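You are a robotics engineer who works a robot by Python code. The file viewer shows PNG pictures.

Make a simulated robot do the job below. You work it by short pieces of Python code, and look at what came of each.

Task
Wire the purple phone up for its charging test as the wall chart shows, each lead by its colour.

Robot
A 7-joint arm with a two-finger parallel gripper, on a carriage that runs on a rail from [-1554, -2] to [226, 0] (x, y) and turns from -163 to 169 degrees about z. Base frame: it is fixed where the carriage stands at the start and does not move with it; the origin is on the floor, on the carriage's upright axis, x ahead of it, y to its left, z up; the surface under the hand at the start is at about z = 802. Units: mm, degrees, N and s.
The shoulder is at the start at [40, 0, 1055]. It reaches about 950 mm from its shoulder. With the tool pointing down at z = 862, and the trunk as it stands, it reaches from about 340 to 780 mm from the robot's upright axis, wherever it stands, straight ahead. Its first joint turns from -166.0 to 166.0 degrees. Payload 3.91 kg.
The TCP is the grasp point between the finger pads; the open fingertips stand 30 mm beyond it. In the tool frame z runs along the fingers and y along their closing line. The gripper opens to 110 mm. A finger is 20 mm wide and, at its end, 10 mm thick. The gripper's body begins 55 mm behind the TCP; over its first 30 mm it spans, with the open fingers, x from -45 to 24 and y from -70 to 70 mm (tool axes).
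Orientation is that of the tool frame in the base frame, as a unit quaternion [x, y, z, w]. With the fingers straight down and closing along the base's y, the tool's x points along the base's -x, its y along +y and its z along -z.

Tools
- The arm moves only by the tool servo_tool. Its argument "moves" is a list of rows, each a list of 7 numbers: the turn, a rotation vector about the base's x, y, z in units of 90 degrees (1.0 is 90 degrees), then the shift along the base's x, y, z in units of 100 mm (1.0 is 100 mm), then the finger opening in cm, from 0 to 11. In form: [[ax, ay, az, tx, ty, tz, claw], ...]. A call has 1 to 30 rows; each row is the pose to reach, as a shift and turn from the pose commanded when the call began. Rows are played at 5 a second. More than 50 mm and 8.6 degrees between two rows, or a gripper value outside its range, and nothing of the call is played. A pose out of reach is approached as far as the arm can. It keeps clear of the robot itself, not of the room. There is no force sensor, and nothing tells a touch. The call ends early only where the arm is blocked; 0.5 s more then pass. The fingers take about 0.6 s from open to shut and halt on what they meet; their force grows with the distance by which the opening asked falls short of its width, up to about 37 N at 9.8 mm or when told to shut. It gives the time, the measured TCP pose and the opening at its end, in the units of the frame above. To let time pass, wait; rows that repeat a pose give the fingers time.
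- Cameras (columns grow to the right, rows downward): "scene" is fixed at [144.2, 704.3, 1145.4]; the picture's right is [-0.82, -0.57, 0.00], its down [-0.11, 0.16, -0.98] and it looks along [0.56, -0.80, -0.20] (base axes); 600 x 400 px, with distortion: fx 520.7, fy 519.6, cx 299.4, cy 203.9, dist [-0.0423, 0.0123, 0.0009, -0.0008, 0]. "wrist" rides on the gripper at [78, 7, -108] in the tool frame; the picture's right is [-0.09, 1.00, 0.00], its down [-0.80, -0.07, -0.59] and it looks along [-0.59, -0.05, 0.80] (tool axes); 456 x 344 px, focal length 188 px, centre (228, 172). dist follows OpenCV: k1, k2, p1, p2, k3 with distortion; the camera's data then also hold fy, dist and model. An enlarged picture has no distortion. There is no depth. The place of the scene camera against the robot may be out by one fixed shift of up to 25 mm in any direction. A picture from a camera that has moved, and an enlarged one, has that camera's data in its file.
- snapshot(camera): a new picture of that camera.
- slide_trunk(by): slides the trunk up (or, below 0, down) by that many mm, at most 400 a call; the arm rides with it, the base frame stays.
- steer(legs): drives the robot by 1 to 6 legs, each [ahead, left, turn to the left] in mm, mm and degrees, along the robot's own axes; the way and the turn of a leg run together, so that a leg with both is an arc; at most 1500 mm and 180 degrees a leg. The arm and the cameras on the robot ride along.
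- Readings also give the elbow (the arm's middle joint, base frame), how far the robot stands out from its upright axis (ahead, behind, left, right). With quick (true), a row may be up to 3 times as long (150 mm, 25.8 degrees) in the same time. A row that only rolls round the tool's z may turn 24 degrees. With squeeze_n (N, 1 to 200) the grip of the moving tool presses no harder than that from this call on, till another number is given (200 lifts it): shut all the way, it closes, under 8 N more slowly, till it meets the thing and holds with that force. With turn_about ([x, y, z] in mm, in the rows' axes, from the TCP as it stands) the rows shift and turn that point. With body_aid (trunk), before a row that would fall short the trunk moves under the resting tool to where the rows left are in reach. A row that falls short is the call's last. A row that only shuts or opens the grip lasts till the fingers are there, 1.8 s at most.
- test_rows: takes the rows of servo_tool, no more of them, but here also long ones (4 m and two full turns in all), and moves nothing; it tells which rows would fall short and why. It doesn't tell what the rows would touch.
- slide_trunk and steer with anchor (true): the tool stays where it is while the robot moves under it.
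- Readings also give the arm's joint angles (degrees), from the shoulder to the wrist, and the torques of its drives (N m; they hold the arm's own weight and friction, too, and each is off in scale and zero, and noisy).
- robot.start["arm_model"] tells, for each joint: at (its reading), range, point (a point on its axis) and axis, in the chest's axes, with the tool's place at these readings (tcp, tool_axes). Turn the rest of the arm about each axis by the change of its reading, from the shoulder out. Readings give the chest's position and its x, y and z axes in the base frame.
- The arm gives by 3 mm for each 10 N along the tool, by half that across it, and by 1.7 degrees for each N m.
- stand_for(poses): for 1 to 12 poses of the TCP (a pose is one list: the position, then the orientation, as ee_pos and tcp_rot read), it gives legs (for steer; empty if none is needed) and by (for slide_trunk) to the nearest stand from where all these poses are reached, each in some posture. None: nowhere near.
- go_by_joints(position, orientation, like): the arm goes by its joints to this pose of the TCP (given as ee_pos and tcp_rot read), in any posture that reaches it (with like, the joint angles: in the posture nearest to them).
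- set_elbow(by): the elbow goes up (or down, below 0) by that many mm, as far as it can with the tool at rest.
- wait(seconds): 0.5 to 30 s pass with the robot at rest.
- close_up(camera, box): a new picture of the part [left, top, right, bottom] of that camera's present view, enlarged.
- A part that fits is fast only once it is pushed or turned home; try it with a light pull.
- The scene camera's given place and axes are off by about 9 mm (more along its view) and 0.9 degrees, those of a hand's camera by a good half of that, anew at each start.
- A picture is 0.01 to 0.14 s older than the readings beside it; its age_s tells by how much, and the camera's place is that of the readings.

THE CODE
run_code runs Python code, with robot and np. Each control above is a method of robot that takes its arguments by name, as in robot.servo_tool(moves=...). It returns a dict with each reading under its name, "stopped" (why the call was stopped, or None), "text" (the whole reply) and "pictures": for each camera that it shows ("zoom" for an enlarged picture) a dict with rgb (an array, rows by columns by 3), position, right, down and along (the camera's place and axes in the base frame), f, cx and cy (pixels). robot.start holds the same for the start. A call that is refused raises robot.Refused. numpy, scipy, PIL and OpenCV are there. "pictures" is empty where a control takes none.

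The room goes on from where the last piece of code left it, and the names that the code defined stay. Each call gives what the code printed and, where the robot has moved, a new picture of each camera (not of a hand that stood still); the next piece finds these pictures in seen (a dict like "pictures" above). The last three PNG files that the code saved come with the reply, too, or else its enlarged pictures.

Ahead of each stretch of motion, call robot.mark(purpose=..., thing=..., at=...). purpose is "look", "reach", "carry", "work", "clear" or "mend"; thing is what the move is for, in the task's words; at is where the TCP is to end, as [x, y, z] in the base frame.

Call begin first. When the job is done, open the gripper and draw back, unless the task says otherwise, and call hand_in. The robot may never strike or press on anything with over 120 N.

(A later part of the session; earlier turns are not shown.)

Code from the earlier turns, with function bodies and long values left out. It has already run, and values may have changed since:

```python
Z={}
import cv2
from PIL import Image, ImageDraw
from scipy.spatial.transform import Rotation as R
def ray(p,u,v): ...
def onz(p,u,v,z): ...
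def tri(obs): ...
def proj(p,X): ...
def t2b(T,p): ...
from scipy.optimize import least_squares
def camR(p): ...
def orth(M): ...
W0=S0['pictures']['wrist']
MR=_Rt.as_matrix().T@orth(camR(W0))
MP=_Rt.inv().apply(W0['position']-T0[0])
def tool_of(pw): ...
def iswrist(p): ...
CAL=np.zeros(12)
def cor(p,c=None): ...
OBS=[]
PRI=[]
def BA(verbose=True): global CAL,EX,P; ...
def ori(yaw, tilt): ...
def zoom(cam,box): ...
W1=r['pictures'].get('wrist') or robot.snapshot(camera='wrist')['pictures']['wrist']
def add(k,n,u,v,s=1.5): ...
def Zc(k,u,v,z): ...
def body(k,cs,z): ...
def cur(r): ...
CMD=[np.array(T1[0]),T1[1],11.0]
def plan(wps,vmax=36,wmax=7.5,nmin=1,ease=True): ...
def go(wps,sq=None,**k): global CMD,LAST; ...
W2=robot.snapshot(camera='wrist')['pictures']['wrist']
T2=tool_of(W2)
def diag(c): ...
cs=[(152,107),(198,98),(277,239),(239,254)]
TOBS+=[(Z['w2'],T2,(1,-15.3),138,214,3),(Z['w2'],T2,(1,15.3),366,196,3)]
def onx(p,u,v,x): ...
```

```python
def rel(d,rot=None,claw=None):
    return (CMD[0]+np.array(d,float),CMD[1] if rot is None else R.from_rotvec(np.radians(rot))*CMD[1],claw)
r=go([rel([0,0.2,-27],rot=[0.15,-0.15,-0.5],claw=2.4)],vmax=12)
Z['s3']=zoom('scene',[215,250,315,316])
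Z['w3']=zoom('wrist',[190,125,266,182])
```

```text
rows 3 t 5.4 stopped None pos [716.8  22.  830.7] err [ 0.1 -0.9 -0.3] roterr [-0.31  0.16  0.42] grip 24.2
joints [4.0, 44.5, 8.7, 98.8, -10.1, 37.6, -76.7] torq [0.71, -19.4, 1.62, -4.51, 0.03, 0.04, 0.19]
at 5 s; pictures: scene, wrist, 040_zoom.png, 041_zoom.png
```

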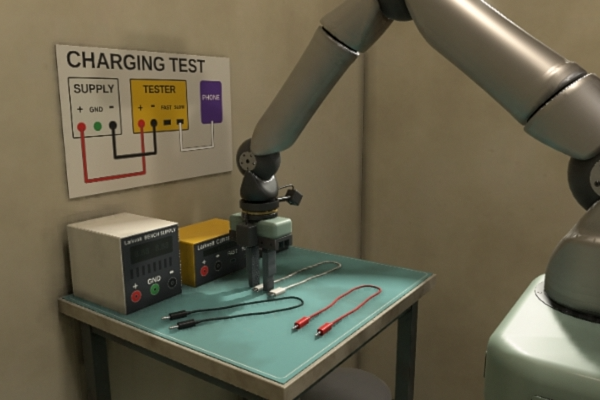

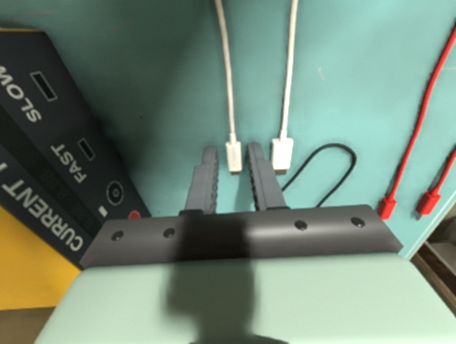

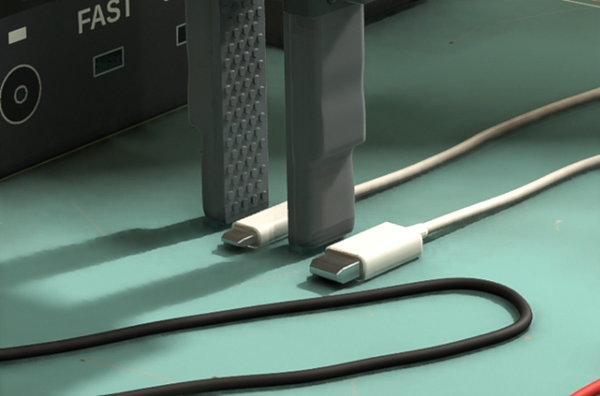

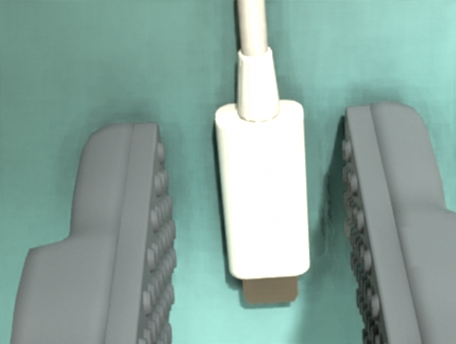

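```python
r=go([rel([0,0.6,1.3],claw=0)],nmin=3)
Z['s4']=zoom('scene',[215,250,315,316])
Z['w4']=zoom('wrist',[190,125,266,182])
```

```text
rows 3 t 6.9 stopped None pos [716.8  22.2 830.7] err [ 0.1 -1.3 -1.6] roterr [-0.07  0.07 -0.06] grip 10.5
joints [4.1, 44.4, 8.6, 98.9, -10.0, 37.4, -76.4] torq [1.63, -20.96, 1.55, -5.02, -0.01, 0.16, 0.15]
at 7 s; pictures: scene, wrist, 044_zoom.png, 045_zoom.png
```

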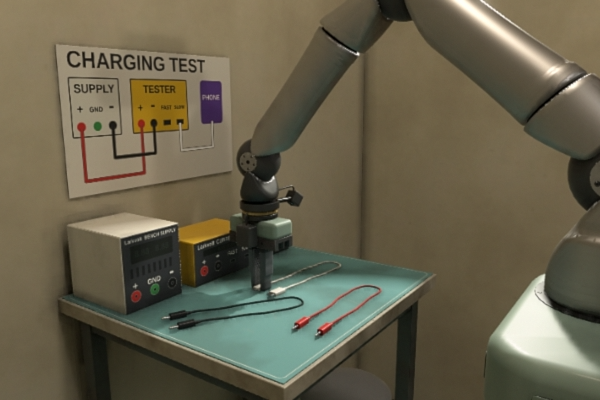

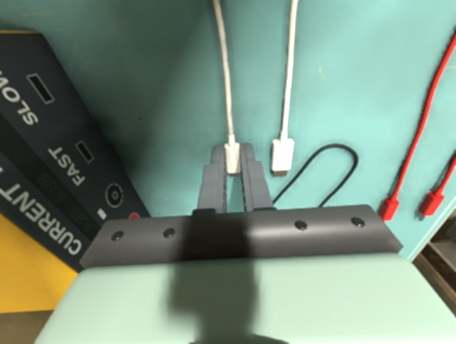

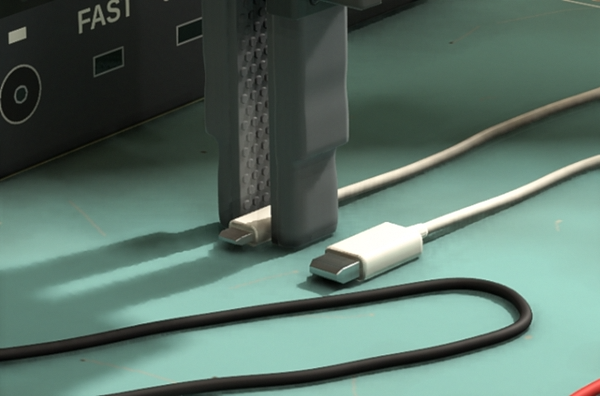

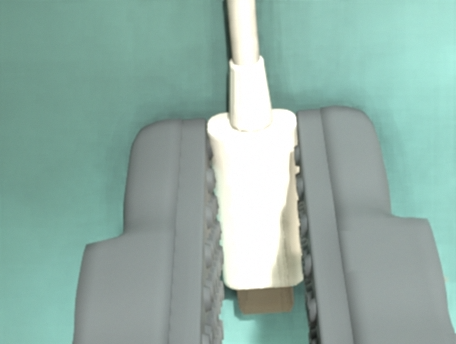

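```python
T4=tool_of(Z['w4'])
def b2t(T,X): return T[1].inv().apply(np.array(X)-T[0])
tipb=Zc('w4',266,313,805.7);print(tipb,b2t(T4,tipb))
c,f,h=body('w4',[(207,119),(223,289),(303,284),(296,114)],807);print(b2t(T4,c),b2t(T4,f))
robot.mark(purpose='carry',thing='white lead, phone plug',at=[800,-162.7,854])
r=go([([717,15,868],ori(84,0),0),([735,-85,885],ori(40,0),0),([762,-158,864],ori(2,0),0),([779,-162.7,854],ori(0,0),0)],vmax=28)
Z['w5']=zoom('wrist',[196,135,272,192])
Z['s5']=zoom('scene',[240,215,340,281])
```

```text
[718.15  44.3  805.7 ] [-21.68  -0.27  26.  ]
centre [716.76  24.55 807.  ] front [717.85  38.38 807.  ] len 27.7 wid 11.6 head 85.5
[-1.89 -0.16 24.66] [-15.76  -0.36  24.69]
rows 15 t 10.4 stopped None pos [ 780.4 -163.5  855.4] err [ 1.4 -0.8  1.4] roterr [0.11 0.11 0.11] grip 10.5
joints [8.0, 52.4, -11.8, 77.7, 12.0, 51.3, -22.9] torq [1.74, -24.42, -0.82, -5.94, 0.07, 0.15, 0.1]
at 10 s; pictures: scene, wrist, 048_zoom.png, 049_zoom.png
```

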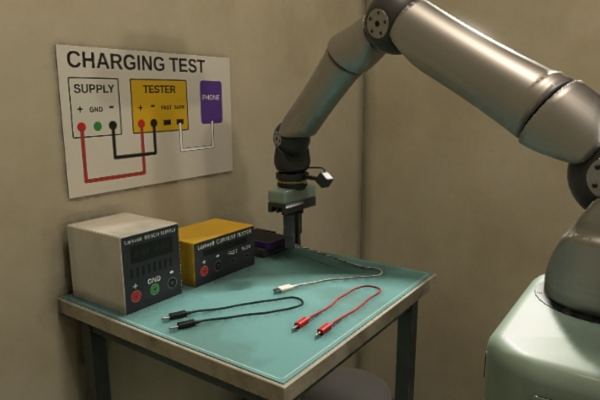

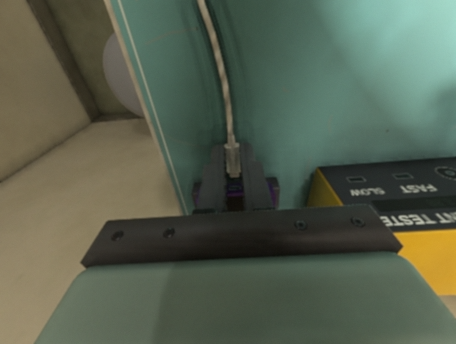

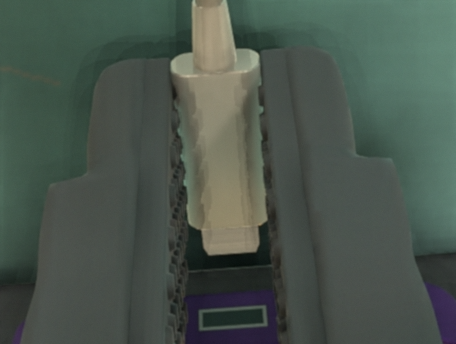

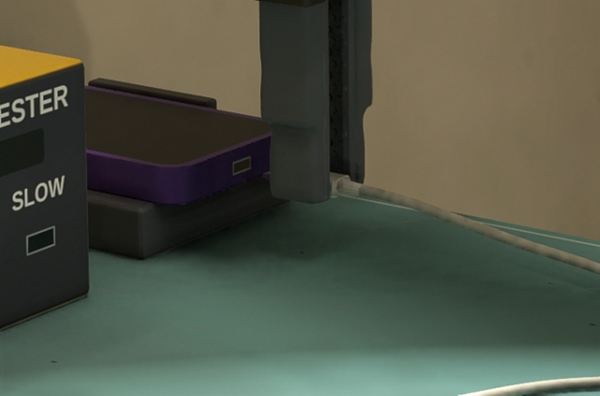

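```python
def crop(p,box,k=5,marks=(),lines=(),gain=None,step=10):
    im=p['rgb'];l,t,r_,b=box
    a=im[t:b,l:r_].astype(np.float32)
    lo,hi=np.percentile(a,0.3),np.percentile(a,99.7)
    a=np.clip((a-lo)/(hi-lo+1e-6),0,1)**(gain or 0.8)*255
    I=Image.fromarray(a.astype(np.uint8)).resize(((r_-l)*k,(b-t)*k),Image.BICUBIC)
    d=ImageDraw.Draw(I)
    for u in range((l+step-1)//step*step,r_,step):
        d.line([((u-l)*k,0),((u-l)*k,6)],fill=(255,255,0))
        if u%(2*step)==0: d.text(((u-l)*k+2,6),str(u),fill=(255,255,0))
    for v in range((t+step-1)//step*step,b,step):
        d.line([(0,(v-t)*k),(6,(v-t)*k)],fill=(255,255,0))
        if v%(2*step)==0: d.text((8,(v-t)*k-4),str(v),fill=(255,255,0))
    for u,v in marks:
        x,y=(u-l)*k,(v-t)*k;d.line([(x-5,y),(x+5,y)],fill=(255,0,0));d.line([(x,y-5),(x,y+5)],fill=(255,0,0))
    for a_,b_ in lines:
        d.line([((a_[0]-l)*k,(a_[1]-t)*k),((b_[0]-l)*k,(b_[1]-t)*k)],fill=(0,255,255))
    return I
def Tavg(pw,r):
    T=tool_of(pw);return ((T[0]+np.array(r['ee_pos']))/2,T[1])
T5=tool_of(Z['w5'])
def fing(p,T,w): return [proj(cor(p),t2b(T,(sx*EX[0],sy*w/2,EX[1]))) for sx in(1,-1) for sy in (1,-1)]
crop(Z['s5'],(215,130,385,225),5,marks=fing(Z['s5'],T5,11.5)+[proj(cor(Z['s5']),P['phone'])]).save('a.png')
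crop(Z['s4'],(205,180,375,275),5,marks=fing(Z['s4'],T4,11.5)).save('b.png')
crop(Z['w5'],(165,205,305,344),5,marks=[proj(cor(Z['w5']),P['phone'])]).save('c.png')
print(T4[0],T5[0],np.degrees((T5[1]*ori(0,0).inv()).as_rotvec()))
```

```text
[716.48  22.62 831.66] [ 779.01 -162.84  855.19] [-0.02  0.16  0.06]
at 10 s; pictures: a.png, b.png, c.png
```

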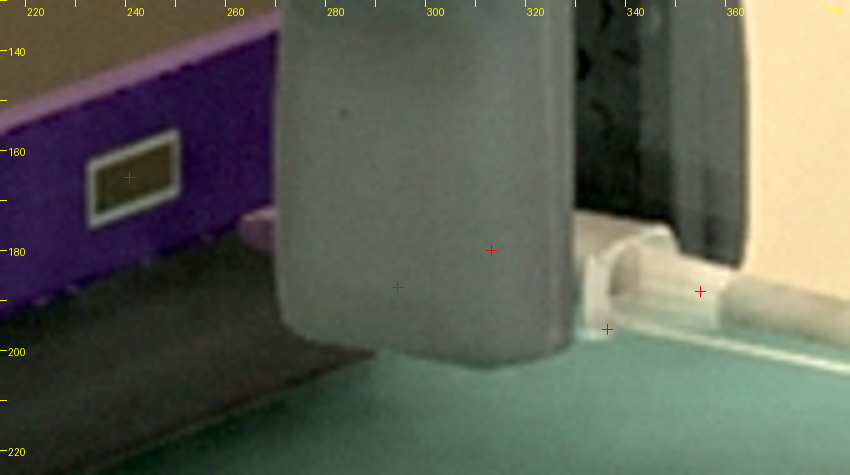

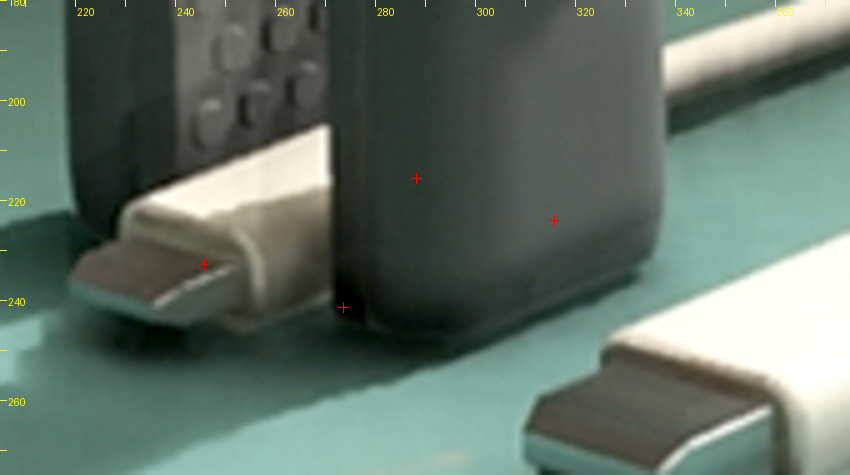

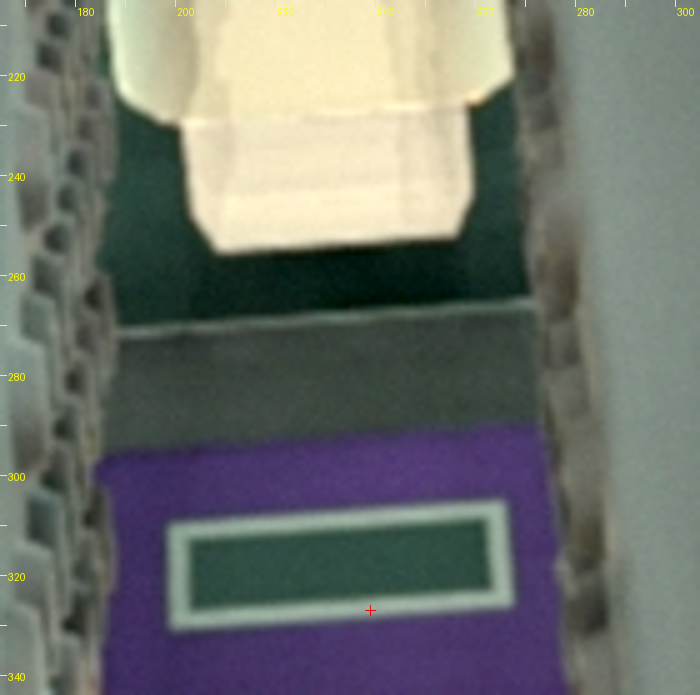

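```python
from scipy.sparse import lil_matrix
ST={}   # stand -> dict(T=camera-derived pose, ee=ee_pos)
def stand(name,pw,ee): ST[name]=dict(T=tool_of(pw),ee=np.array(ee,float),pos=np.array(pw['position']))
stand(0,W0,[541.3,119.5,1079.6]);stand(1,W1,[680.2,119.9,1079.9]);stand(2,W2,[716.4,22.8,859.5]);stand(3,Z['w3'],[716.8,22.0,830.7]);stand(4,Z['w4'],[716.8,22.2,830.7]);stand(5,Z['w5'],[780.4,-163.5,855.4])
def sid(p):
    for k,s in ST.items():
        if np.allclose(s['pos'],p['position'],atol=0.01): return k
    raise Exception('no stand')
TO=[]  # (pic,stand,name or (sx,y),u,v,s)
for p,T,tp,u,v,s in TOBS:
    k=min(ST,key=lambda k:np.linalg.norm(ST[k]['T'][0]-T[0]));TO.append((p,k,tp,u,v,s))
TP={};SP={};TPRI=[]
def BA2(show=(),allres=False):
    global CAL,P,EX,TP,SP
    names=sorted({o[1] for o in OBS});tn=sorted({o[2] for o in TO if isinstance(o[2],str)});sk=list(ST)
    X0=[]
    for n in names:
        if n in P: X0.append(P[n]);continue
        ob=[(cor(o[0]),o[2],o[3]) for o in OBS if o[1]==n]
        X0.append(tri(ob)[0] if len(ob)>1 else onz(*ob[0],810))
    Y0=[TP.get(n,np.array([-20.,0,26])) for n in tn]
    x0=np.r_[CAL,EX,np.zeros(6*len(sk)),np.ravel(X0),np.ravel(Y0)]
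    i1=14+6*len(sk);i2=i1+3*len(names)
    ow=[sid(o[0]) if iswrist(o[0]) else None for o in OBS];tw=[iswrist(o[0]) for o in TO]
    Rs0=orth(camR(Z['a']));ps0=np.array(Z['a']['position'])
    base={k:((ST[k]['T'][0]+ST[k]['ee'])/2,ST[k]['T'][1].as_matrix()) for k in sk}
    rv=lambda a:cv2.Rodrigues(np.radians(a))[0]
    def unpack(x):
        c=x[:12];d=x[14:i1].reshape(-1,6)
        S={k:(base[k][0]+d[i,:3],rv(d[i,3:])@base[k][1]) for i,k in enumerate(sk)}
        mp=MP+MR@c[:3];mr=MR@rv(c[3:6])
        C={k:(S[k][0]+S[k][1]@mp,S[k][1]@mr) for k in sk};C[None]=(ps0+Rs0@c[6:9],Rs0@rv(c[9:12]))
        return c,d,S,C,dict(zip(names,x[i1:i2].reshape(-1,3))),dict(zip(tn,x[i2:].reshape(-1,3)))
    def pj(p,C,X):
        q=(X-C[0])@C[1];return np.array([p['cx']+p['f']*q[0]/q[2],p['cy']+p['f']*q[1]/q[2]])
    def f(x,split=False):
        c,d,S,C,Pn,Tn=unpack(x)
        r1=[(pj(p,C[w],Pn[n])-(u,v))/s for (p,n,u,v,s),w in zip(OBS,ow)]
        r2=[(pj(p,C[k if w else None],S[k][0]+S[k][1]@(Tn[n] if isinstance(n,str) else np.array([n[0]*x[12],n[1],x[13]])))-(u,v))/s for (p,k,n,u,v,s),w in zip(TO,tw)]
        r3=np.r_[c[:3]/3.5,c[3:6]/0.4,c[6:9]/15,c[9:12]/0.7,(x[12]-9.3)/0.7,(x[13]-30)/0.5,np.ravel(d[:,:3]/0.45),np.ravel(d[:,3:]/0.12)]
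        r4=np.concatenate([np.atleast_1d(g(Pn)) for g in PRI]+[np.atleast_1d(g(Tn)) for g in TPRI])
        if split: return r1,r2,r3,r4
        return np.r_[np.ravel(r1),np.ravel(r2),r3,r4]
    s=least_squares(f,x0,loss='soft_l1',f_scale=2,max_nfev=25)
    c,d,S,C,P,TP=unpack(s.x);CAL=c.copy();EX=s.x[12:14]
    SP={k:(S[k][0],R.from_matrix(S[k][1])) for k in sk}
    sd=np.sqrt(np.diag(np.linalg.pinv(s.jac.T@s.jac)))
    r1,r2,r3,r4=f(s.x,True)
    print('cal',CAL,'ex',EX,'cost %.1f'%s.cost)
    for i,n in enumerate(names):
        if n in show or allres: print(n,P[n],sd[i1+3*i:i1+3*i+3],[round(float(np.linalg.norm(r)),1) for r,o in zip(r1,OBS) if o[1]==n])
    for i,n in enumerate(tn):
        if n in show or allres: print('tool',n,TP[n],sd[i2+3*i:i2+3*i+3],[round(float(np.linalg.norm(r)),1) for r,o in zip(r2,TO) if o[2]==n])
    print('fing',[round(float(np.linalg.norm(r)),1) for r,o in zip(r2,TO) if not isinstance(o[2],str)])
    print('last stand',SP[sk[-1]][0],d[-1],np.degrees((SP[sk[-1]][1]*ori(0,0).inv()).as_rotvec()))
OBS[:]=[o for o in OBS if not(o[1]=='sp3' and o[0] is Z['w1pan'])]
add('w5','phone',232.8,318.0,0.7);add('s5','phone',241.6,165.6,0.5)
add('s5','slow',41,241,1.0);add('s5','sp2',53,361,1.0);add('s5','sp1',302,252,1.5)
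def tadd(k,st,n,u,v,s=1.0): TO.append((Z[k],st,n,u,v,s))
tadd('w5',5,'Cl',208,255.5);tadd('w5',5,'Cr',256.5,252.3);tadd('s4',4,'Cl',219,234.5);tadd('s4',4,'Cr',236,241);tadd('s5',5,'Cr',263,173.5,1.5)
tadd('s5',5,(1,6.1),329.5,197.8,1.5);tadd('s4',4,(-1,6.1),271.3,242,1.5)
tadd('w4',4,(1,-6.1),207,120,2);tadd('w4',4,(1,6.1),297,111,2)
TPRI.append(lambda T:[(T['Cl'][2]-T['Cr'][2])/0.3])
BA2(show=['phone','slow','sp1','sp2','Cl','Cr'])
tip=(TP['Cl']+TP['Cr'])/2+[0,0,0.55];print('tip',tip,'base',t2b(SP[5],tip),'port-tip',P['phone']-t2b(SP[5],tip))
```

```text
cal [-3.82 -3.89 -0.79 -0.   -0.07  0.16 -3.12  3.97 -3.3  -0.27 -0.49  0.04] ex [ 9.31 29.97] cost 18.0
phone [ 815.06 -163.55  828.21] [0.57 0.49 0.76] [0.7, 0.4, 0.2, 0.2, 0.2]
slow [814.01 -50.49 828.49] [0.63 0.52 0.77] [0.5, 0.2, 0.5, 0.3, 0.4]
sp1 [ 784.68 -159.04  801.77] [0.86 1.05 0.82] [0.6, 0.3, 0.2, 0.5, 0.4]
sp2 [781.2  -18.05 801.82] [0.81 0.82 0.82] [1.2, 0.4, 0.2, 0.4, 0.4, 0.7]
tool Cl [-21.77  -3.57  25.99] [0.33 0.18 0.63] [0.1, 0.4]
tool Cr [-21.95   3.67  26.13] [0.32 0.18 0.62] [0.1, 0.0, 0.9]
fing [0.4, 0.8, 0.6, 0.5, 0.3, 0.6, 0.8, 0.6, 0.7, 0.9, 0.4, 0.5, 0.2, 0.7, 0.6, 0.5]
last stand [ 779.91 -162.84  855.17] [ 0.2   0.33 -0.12  0.01 -0.01  0.01] [-0.01  0.15  0.08]
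tip [-21.86   0.05  26.61] base [ 801.7  -162.76  828.5 ] port-tip [13.36 -0.79 -0.29]
at 10 s; pictures: none, as the robot has not moved
```

```python
r=go([rel([10.3,-0.8,-0.3])],nmin=3)
Z['w6']=zoom('wrist',[196,135,272,192])
Z['s6']=zoom('scene',[240,215,340,281])
stand(6,Z['w6'],r['ee_pos']);print(ST[6]['T'][0])
crop(Z['s6'],(195,130,365,225),5).save('a.png')
crop(Z['w6'],(165,185,305,324),5).save('c.png')
```

```text
rows 3 t 11.3 stopped None pos [ 790.3 -163.1  853.5] err [ 1.   0.4 -0.2] roterr [0.11 0.23 0.23] grip 10.5
joints [8.1, 53.9, -11.7, 74.7, 11.9, 52.8, -22.6] torq [1.6, -25.36, -1.05, -6.2, 0.04, 0.11, 0.14]
[ 791.33 -163.02  854.8 ]
at 11 s; pictures: scene, wrist, a.png, c.png
```

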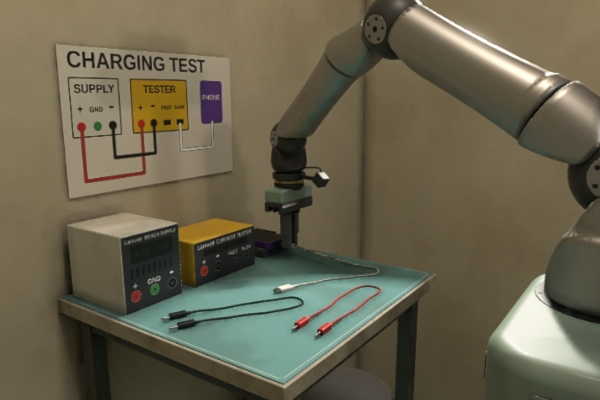

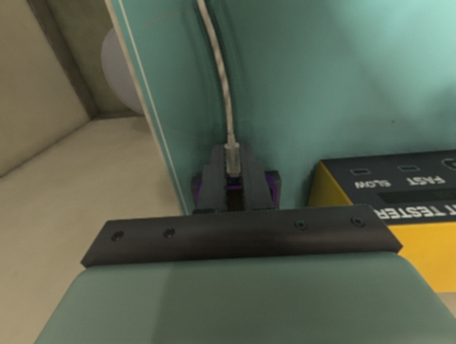

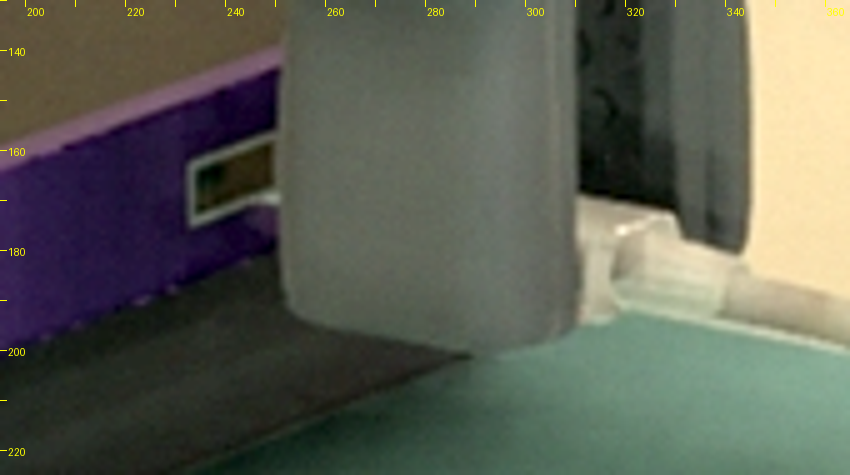

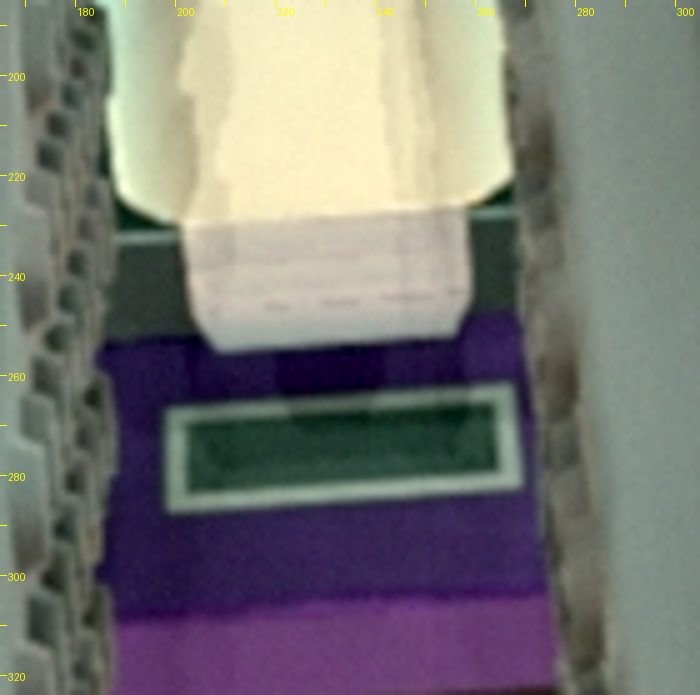

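```python
add('w6','phone',233.2,274.5,0.7)
tadd('s6',6,'Cr',244.5,170.8,1.2);tadd('s6',6,(1,6.1),310.5,195.2,1.5)
BA2(show=['phone','Cl','Cr'])
tip=(TP['Cl']+TP['Cr'])/2+[0,0,0.55];print('tip',tip,'base',t2b(SP[6],tip),'port-tip',P['phone']-t2b(SP[6],tip))
```

```text
cal [-3.96 -3.89 -0.82 -0.   -0.02  0.11 -1.56  3.79 -3.07 -0.28 -0.6   0.01] ex [ 9.33 29.97] cost 21.3
phone [ 815.71 -163.31  828.05] [0.51 0.39 0.68] [0.7, 0.5, 0.3, 0.3, 0.3, 0.0]
tool Cl [-21.83  -3.57  26.07] [0.32 0.18 0.61] [0.1, 0.4]
tool Cr [-21.98   3.67  26.22] [0.3  0.18 0.6 ] [0.2, 0.1, 1.1, 0.8]
fing [0.7, 0.7, 0.7, 0.4, 0.3, 0.5, 0.6, 0.6, 0.7, 0.9, 0.5, 0.5, 0.3, 0.6, 0.7, 0.4, 1.0]
last stand [ 790.12 -163.38  854.07] [-0.69 -0.32 -0.08 -0.01  0.02  0.  ] [0.1  0.23 0.2 ]
tip [-21.91   0.05  26.69] base [ 811.92 -163.21  827.28] port-tip [ 3.79 -0.1   0.77]
at 11 s; pictures: none, as the robot has not moved
```

```python
robot.mark(purpose='work',thing='white lead, phone plug into the phone',at=[801,-163.4,854.8])
r=go([rel([2.5,-0.1,0.8]),rel([6.5,-0.1,0.8])],vmax=2.5,ease=False)
Z['w7']=zoom('wrist',[196,135,272,192])
Z['s7']=zoom('scene',[240,215,340,281])
print(tool_of(Z['w7'])[0])
crop(Z['s7'],(195,130,365,225),5).save('a.png')
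crop(Z['w7'],(165,185,305,324),5).save('c.png')
```

```text
rows 3 t 12.2 stopped None pos [ 796.6 -165.4  855. ] err [ 0.8 -1.8  0.5] roterr [0.11 0.57 0.11] grip 10.5
joints [8.2, 54.7, -11.7, 72.9, 11.8, 54.1, -22.3] torq [1.77, -25.51, -0.98, -8.6, 0.17, -0.98, 0.18]
[ 796.42 -163.84  854.94]
at 12 s; pictures: scene, wrist, a.png, c.png
```

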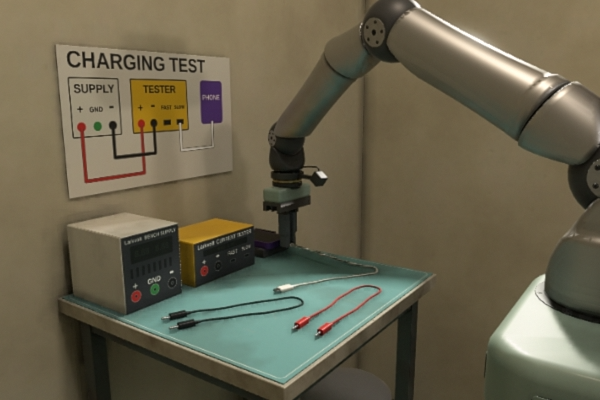

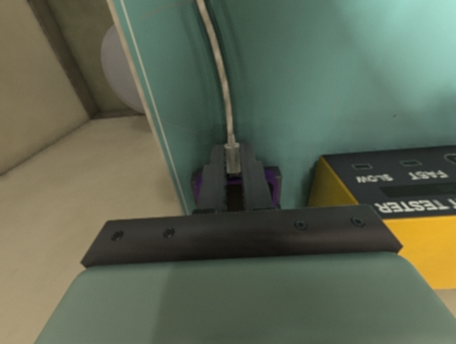

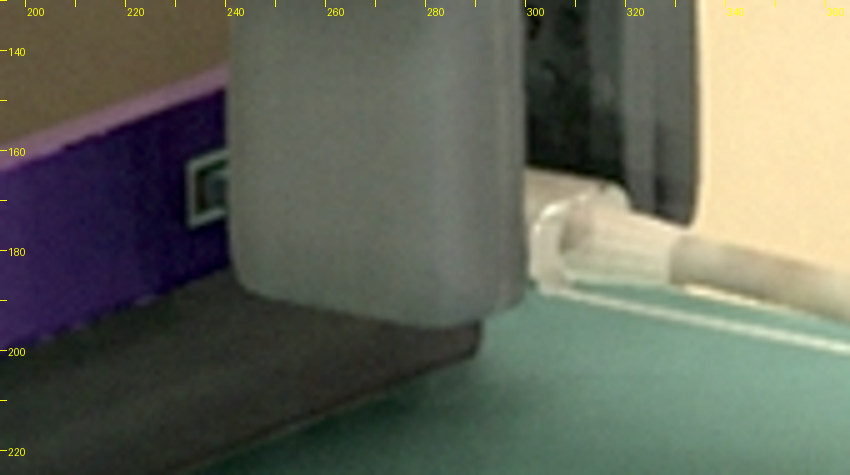

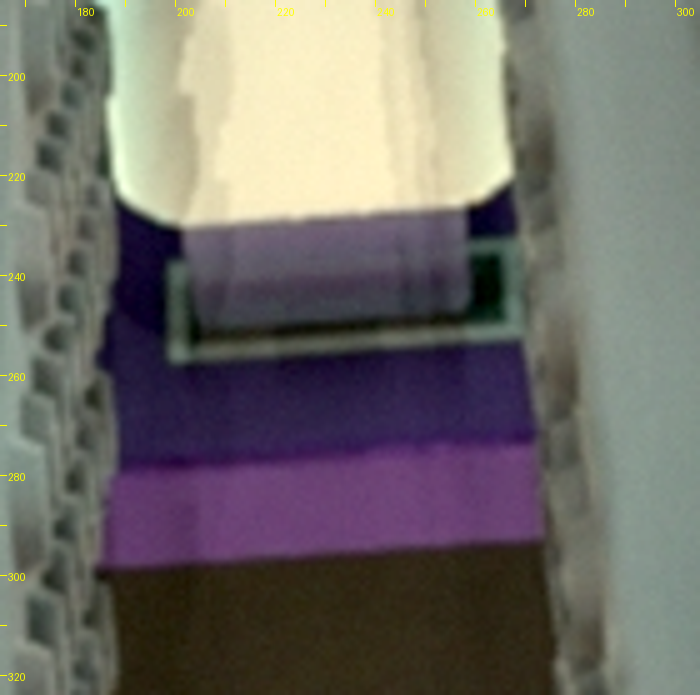

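```python
r=go([rel([6.0,0.3,0])],vmax=2,ease=False)
Z['w8']=zoom('wrist',[196,135,272,192])
Z['s8']=zoom('scene',[240,215,340,281])
print(tool_of(Z['w8'])[0])
crop(Z['s8'],(195,130,365,225),5).save('a.png')
crop(Z['w8'],(165,185,305,324),5).save('c.png')
```

```text
rows 4 t 13.2 stopped None pos [ 800.9 -164.5  855.6] err [-0.9 -1.2  1.1] roterr [0.11 0.69 0.23] grip 10.5
joints [8.1, 55.5, -11.8, 71.2, 11.7, 55.1, -21.9] torq [0.49, -24.82, -0.31, -8.74, 0.46, -1.63, 0.19]
[ 800.46 -164.75  855.54]
at 13 s; pictures: scene, wrist, a.png, c.png
```

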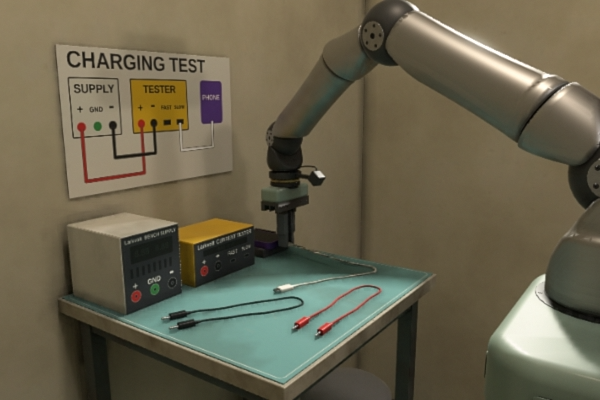

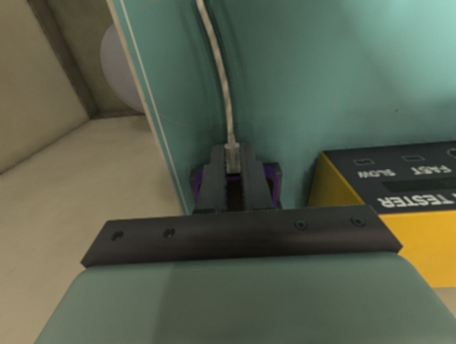

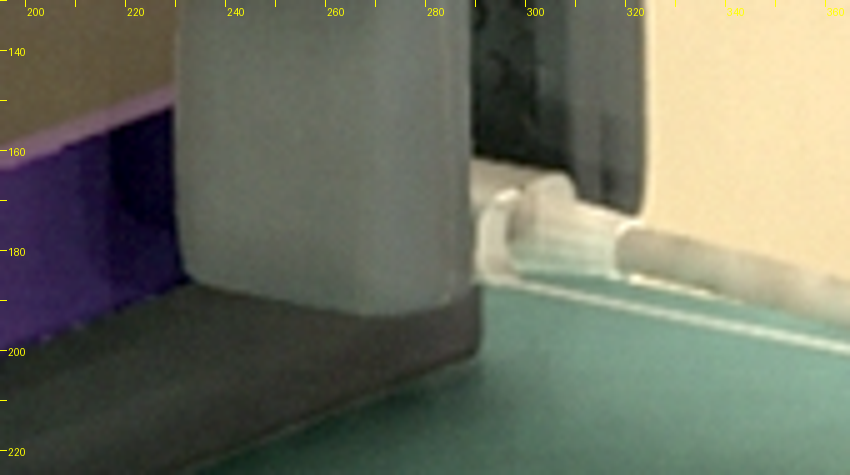

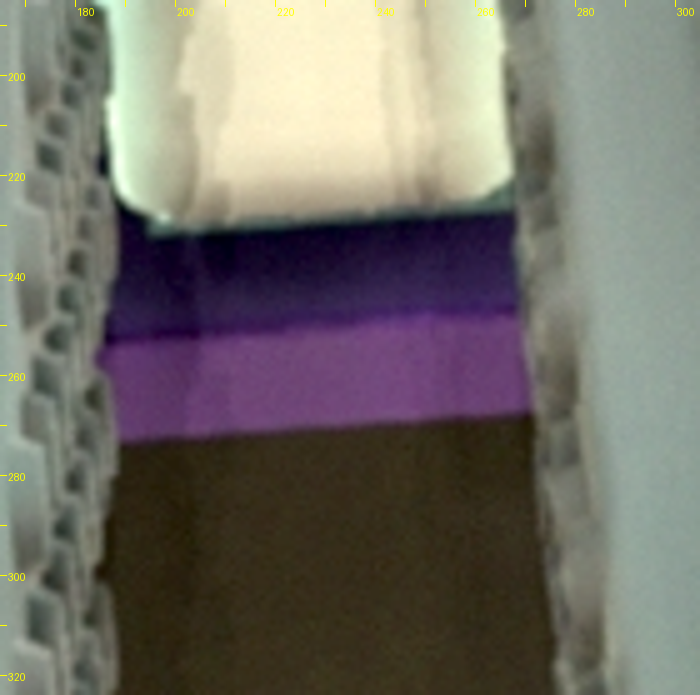

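```python
r=go([rel([2.2,0,-0.2])],vmax=1.5,ease=False)
Z['w9']=zoom('wrist',[196,135,272,192])
Z['s9']=zoom('scene',[240,215,340,281])
print(tool_of(Z['w9'])[0])
crop(Z['s9'],(195,130,365,225),5).save('a.png')
crop(Z['w9'],(165,185,305,324),5).save('c.png')
```

```text
rows 2 t 13.8 stopped None pos [ 801.2 -164.6  855.6] err [-2.8 -1.3  1.3] roterr [0.23 0.69 0.11] grip 10.5
joints [8.2, 55.7, -11.7, 70.9, 11.7, 55.4, -21.9] torq [1.72, -25.19, -0.61, -10.03, 0.43, -2.49, 0.15]
[ 800.73 -164.77  855.57]
at 14 s; pictures: scene, wrist, a.png, c.png
```

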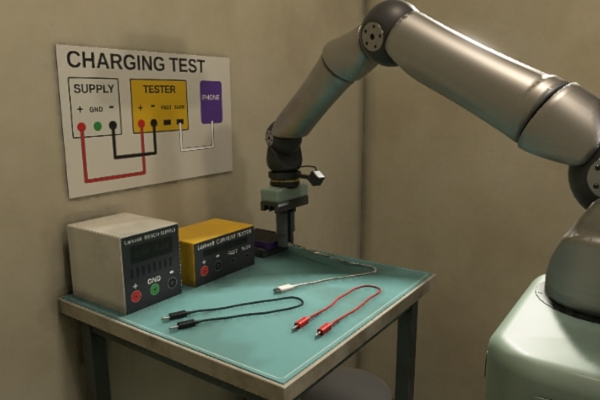

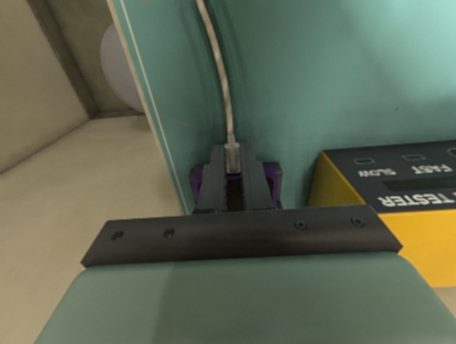

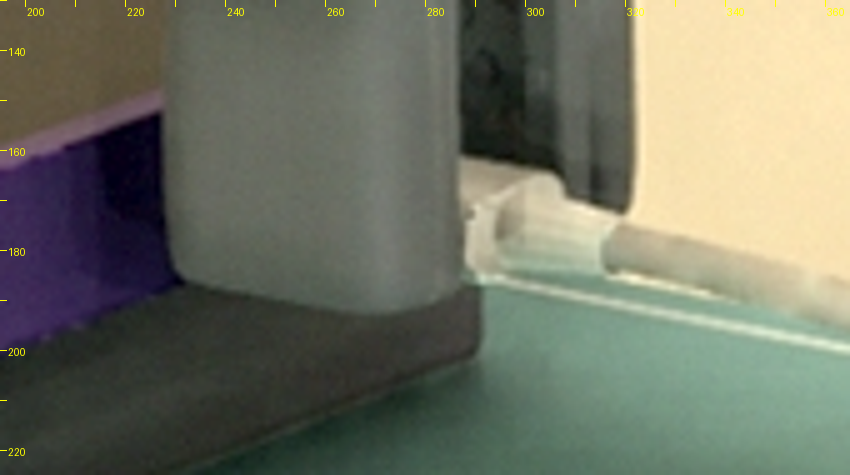

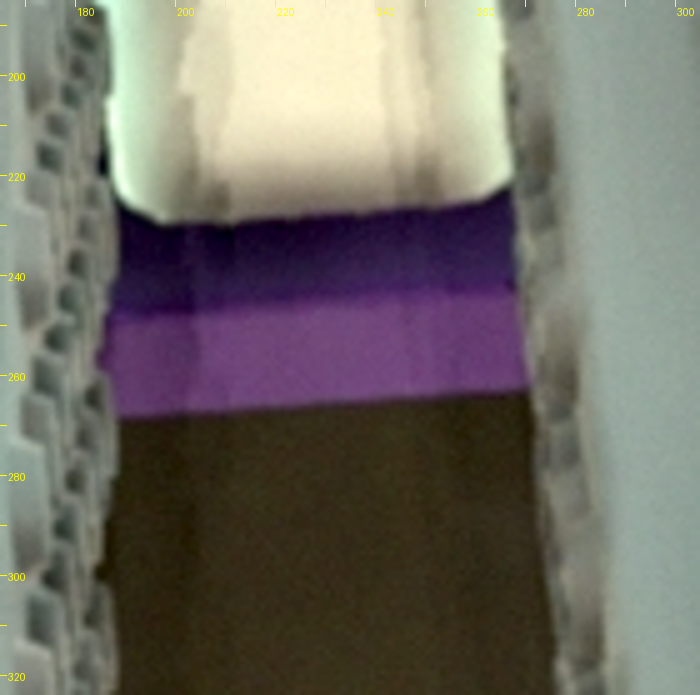

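```python
def shift(pa,pb,box):
    l,t,r_,b=box
    A=cv2.cvtColor(pa['rgb'],cv2.COLOR_RGB2GRAY).astype(np.float32);B=cv2.cvtColor(pb['rgb'],cv2.COLOR_RGB2GRAY).astype(np.float32)
    m=25;L,Tp=max(l-m,0),max(t-m,0)
    res=cv2.matchTemplate(B[Tp:b+m,L:r_+m],A[t:b,l:r_],cv2.TM_CCOEFF_NORMED)
    _,mx,_,(x,y)=cv2.minMaxLoc(res)
    def sub(a,b_,c): return 0.5*(a-c)/(a-2*b_+c+1e-9)
    dx=sub(*res[y,x-1:x+2]) if 0<x<res.shape[1]-1 else 0;dy=sub(*res[y-1:y+2,x]) if 0<y<res.shape[0]-1 else 0
    return np.array([x+dx+L-l,y+dy+Tp-t]),round(mx,2)
r=go([rel([1.5,0,0])],vmax=1.5,ease=False)
Z['w10']=zoom('wrist',[196,135,272,192])
Z['s10']=zoom('scene',[240,215,340,281])
print('plug',shift(Z['s9'],Z['s10'],(290,160,330,190)),'phone',shift(Z['s9'],Z['s10'],(140,150,210,210)))
crop(Z['w10'],(165,185,305,324),5).save('c.png')
```

```text
rows 1 t 14.2 stopped None pos [ 801.4 -164.6  855.7] err [-4.1 -1.3  1.4] roterr [0.11 1.03 0.11] grip 10.5
joints [8.2, 55.9, -11.8, 70.5, 11.7, 55.9, -21.8] torq [-0.5, -25.74, 0.01, -11.43, 0.79, -3.18, 0.19]
plug (array([ 0.04, -0.27], dtype=float32), 0.98) phone (array([0.04, 0.01], dtype=float32), 0.99)
at 14 s; pictures: scene, wrist, c.png
```

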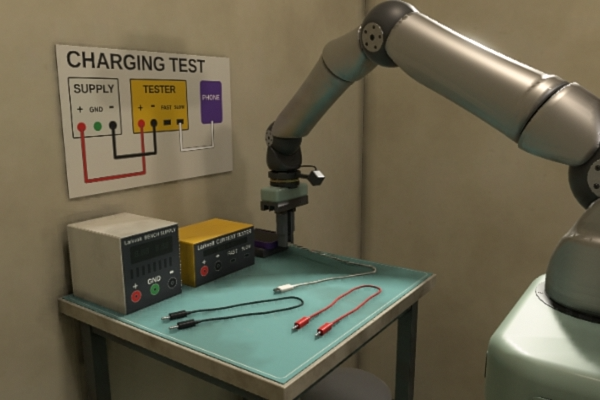

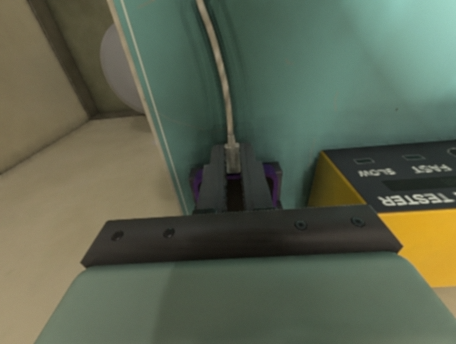

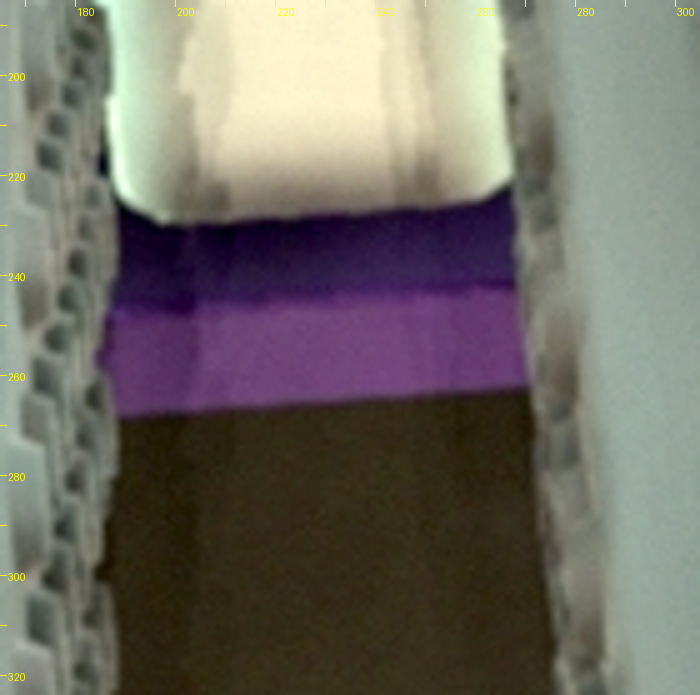

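```python
r=go([rel([-7,-0.3,0.3])],vmax=3,ease=False)
Z['w11']=zoom('wrist',[196,135,272,192])
Z['s11']=zoom('scene',[240,215,340,281])
print('plug',shift(Z['s9'],Z['s11'],(290,160,330,190)),'phone',shift(Z['s9'],Z['s11'],(140,150,210,210)))
crop(Z['w11'],(165,185,305,324),5).save('c.png')
```

```text
rows 3 t 15.1 stopped None pos [ 800.9 -164.5  855.4] err [ 2.4 -0.9  0.8] roterr [0.   0.   0.11] grip 10.5
joints [8.2, 54.9, -11.6, 72.3, 11.8, 53.9, -22.1] torq [1.42, -25.26, -1.21, -5.59, -0.04, 0.66, 0.12]
plug (array([0.06, 0.51], dtype=float32), 0.95) phone (array([ 0.03, -0.02], dtype=float32), 0.99)
at 15 s; pictures: scene, wrist, c.png
```

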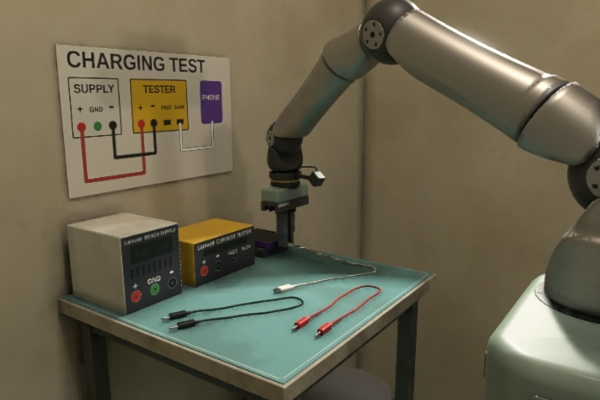

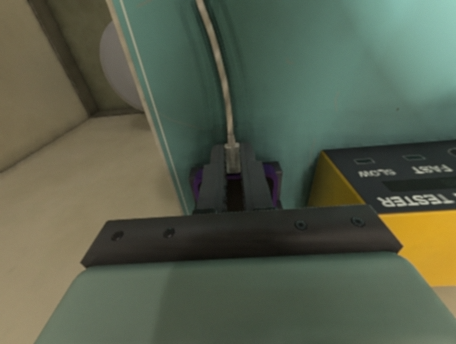

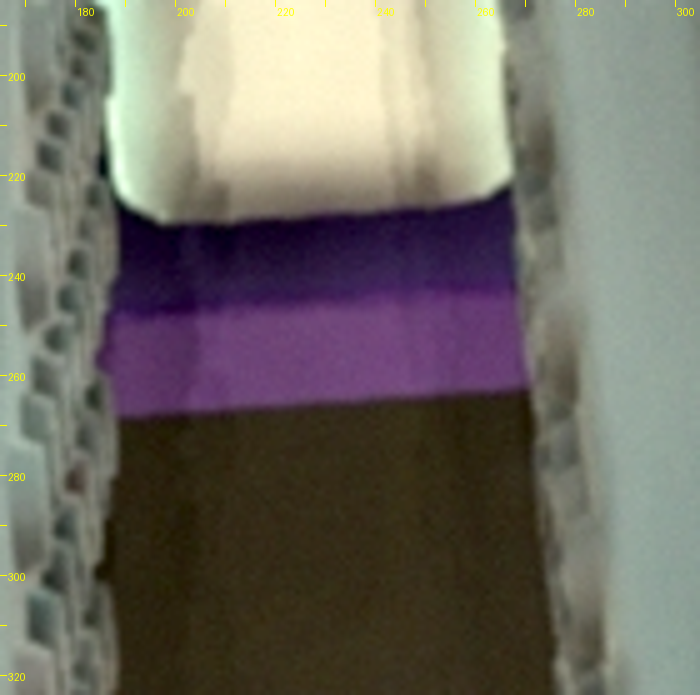

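```python
Z['sA']=zoom('scene',[250,250,350,316])
crop(Z['sA'],(120,190,290,285),5).save('a.png')
crop(Z['s4'],(290,205,460,300),5).save('b.png')
```

```text
at 15 s; pictures: a.png, b.png
```

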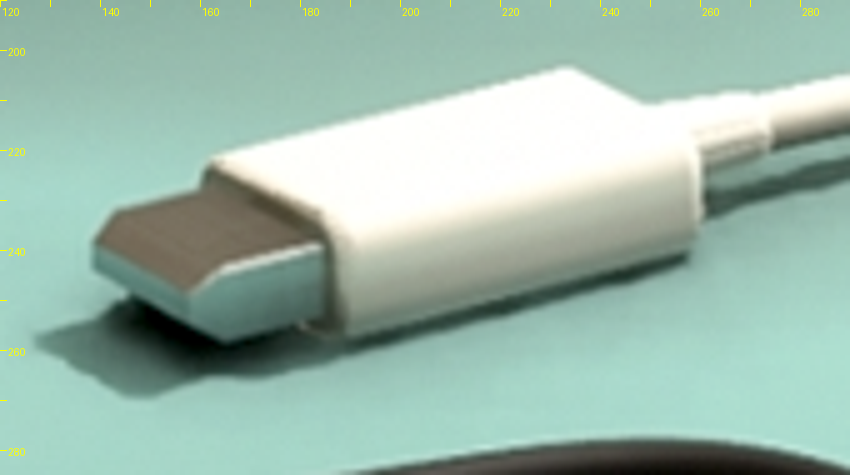

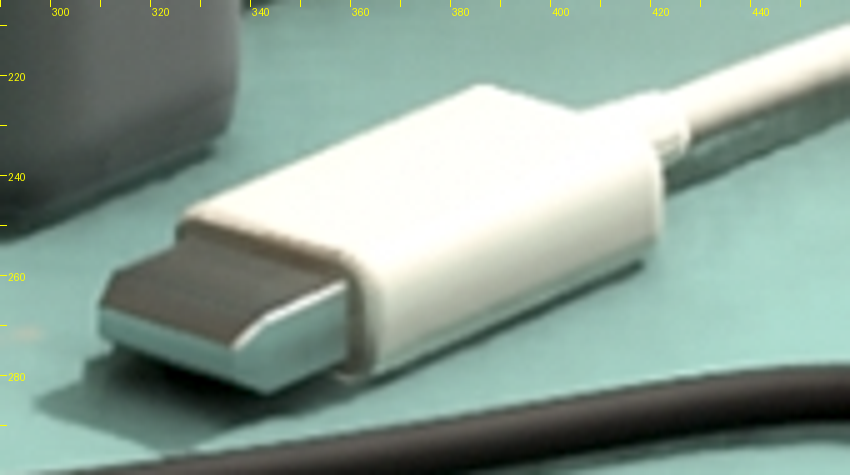

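```python
for k,c in [('sA',[(138.5,239),(157.5,249),(162,221.5),(233,203.5)]),('s4',[(310,266),(336.5,274.5),(327,246.5),(387,222)])]:
    tp=(Zc(k,*c[0],806.8)+Zc(k,*c[1],806.8))/2;a=Zc(k,*c[2],809.3);b=Zc(k,*c[3],809.3);d=a-b
    h=np.degrees(np.arctan2(d[1],d[0]));print(k,tp,a,b,h)
    if k=='sA': hA=h;tA=tp
dA=np.array([np.cos(np.radians(hA)),np.sin(np.radians(hA)),0]);gA=tA-dA*24;print(gA)
```

```text
sA [681.63  28.23 806.8 ] [685.51  16.45 809.3 ] [677.22  -7.94 809.3 ] 71.22343856908871
s4 [676.95  50.2  806.8 ] [683.66  40.   809.3 ] [681.47  14.12 809.3 ] 85.15167033811205
[673.91   5.5  806.8 ]
at 15 s; pictures: none, as the robot has not moved
```

```python
robot.mark(purpose='clear',thing='white lead, phone plug',at=[795,-164,885])
r=go([rel([0.8,0,0],claw=2.6)],nmin=1)
robot.mark(purpose='reach',thing='white lead, tester plug',at=[674,5.5,832])
r=go([([796,-163,885],ori(0,0),2.8),([745,-95,900],ori(30,0),3.2),([680,0,872],ori(70,0),3.2),([674,5.5,854],ori(72,0),3.2)],vmax=32)
Z['w12']=zoom('wrist',[190,110,266,167]);stand(12,Z['w12'],r['ee_pos'])
Z['s12']=zoom('scene',[250,250,350,316])
Z['s12p']=zoom('scene',[240,215,340,281])
```

```text
rows 1 t 15.8 stopped None pos [ 799.3 -164.1  856. ] err [ 0.  -0.5  1.4] roterr [ 0.   -0.11  0.11] grip 25.9
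joints [8.1, 54.9, -11.6, 72.4, 11.8, 53.8, -22.1] torq [1.8, -24.58, -1.2, -6.54, 0.0, 0.26, 0.15]
rows 12 t 18.6 stopped None pos [675.2   3.4 853.5] err [ 1.2 -2.1 -0.5] roterr [ 0.07 -0.09  0.27] grip 32.4
joints [3.9, 37.4, 5.5, 108.2, -5.8, 34.5, -67.0] torq [1.72, -19.78, 1.22, -4.76, -0.05, 0.09, 0.12]
at 19 s; pictures: scene, wrist, 078_zoom.png, 079_zoom.png, 080_zoom.png
```

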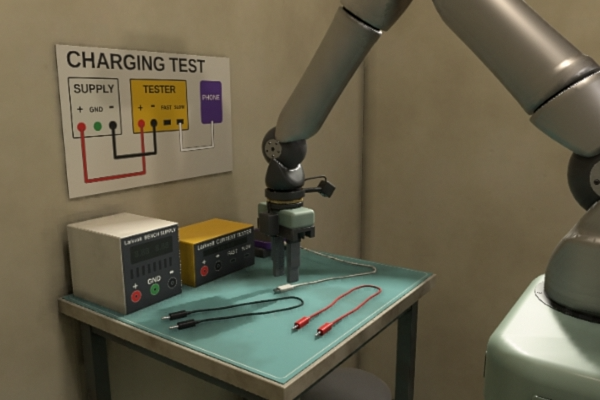

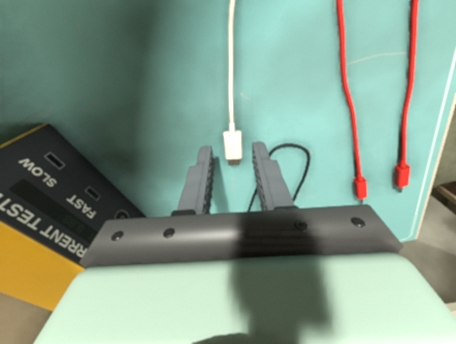

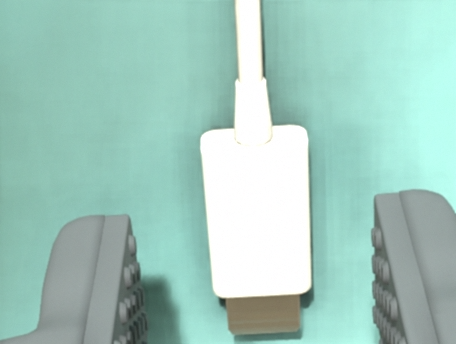

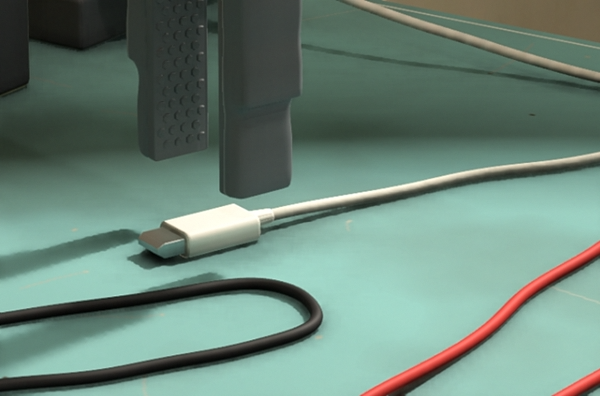

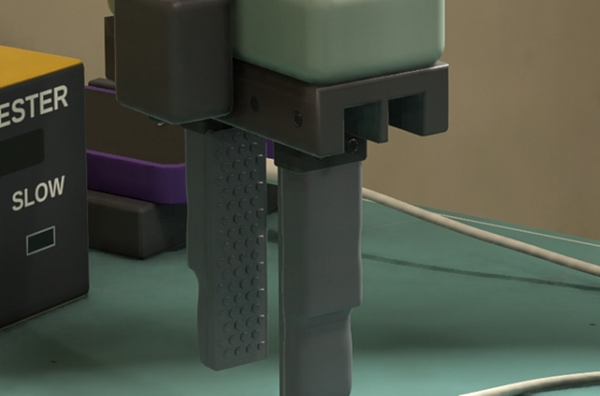

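```python
T12=tool_of(Z['w12'])
c,f,h=body('w12',[(200,133),(213,297),(312,292),(308,127)],809);print(b2t(T12,c),b2t(T12,f),np.degrees((T12[1]*ori(0,0).inv()).as_rotvec()),T12[0])
tp=(Zc('w12',234,334,806.8)+Zc('w12',296,331,806.8))/2;print(tp,b2t(T12,tp))
```

```text
centre [673.73   5.77 809.  ] front [678.39  19.03 809.  ] len 28.1 wid 15.7 head 70.6
[-0.68  0.56 45.13] [-14.73   0.18  45.17] [-0.03 -0.23 72.16] [673.89   4.87 854.13]
[681.25  27.41 806.8 ] [-23.58   0.03  47.4 ]
at 19 s; pictures: none, as the robot has not moved
```

```python
r=go([rel([-0.5,0,-21.5],rot=[0,0.2,-1.3],claw=2.6)],vmax=9)
z=r['ee_pos'][2]
r=go([rel([0,0,0],claw=0)])
Z['w13']=zoom('wrist',[196,135,272,192]);stand(13,Z['w13'],r['ee_pos']);print(ST[13]['T'][0])
Z['s13']=zoom('scene',[250,250,350,316])
crop(Z['s13'],(120,190,290,285),5).save('a.png')
crop(Z['w13'],(155,165,315,305),5).save('c.png')
```

```text
rows 3 t 19.8 stopped None pos [675.2   3.8 831.8] err [ 1.7 -1.7 -0.7] roterr [-0.04  0.05  0.24] grip 26.3
joints [3.3, 40.0, 4.8, 107.9, -6.0, 32.6, -65.5] torq [1.64, -19.31, 0.69, -4.84, 0.03, 0.15, 0.19]
rows 1 t 20.3 stopped None pos [675.3   3.8 831.8] err [ 1.8 -1.7 -0.7] roterr [-0.04  0.05  0.18] grip 15.0
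joints [3.3, 40.0, 4.8, 107.8, -6.0, 32.6, -65.5] torq [1.54, -19.87, 0.97, -4.3, 0.01, 0.16, 0.18]
[675.23   5.07 832.51]
at 20 s; pictures: scene, wrist, a.png, c.png
```

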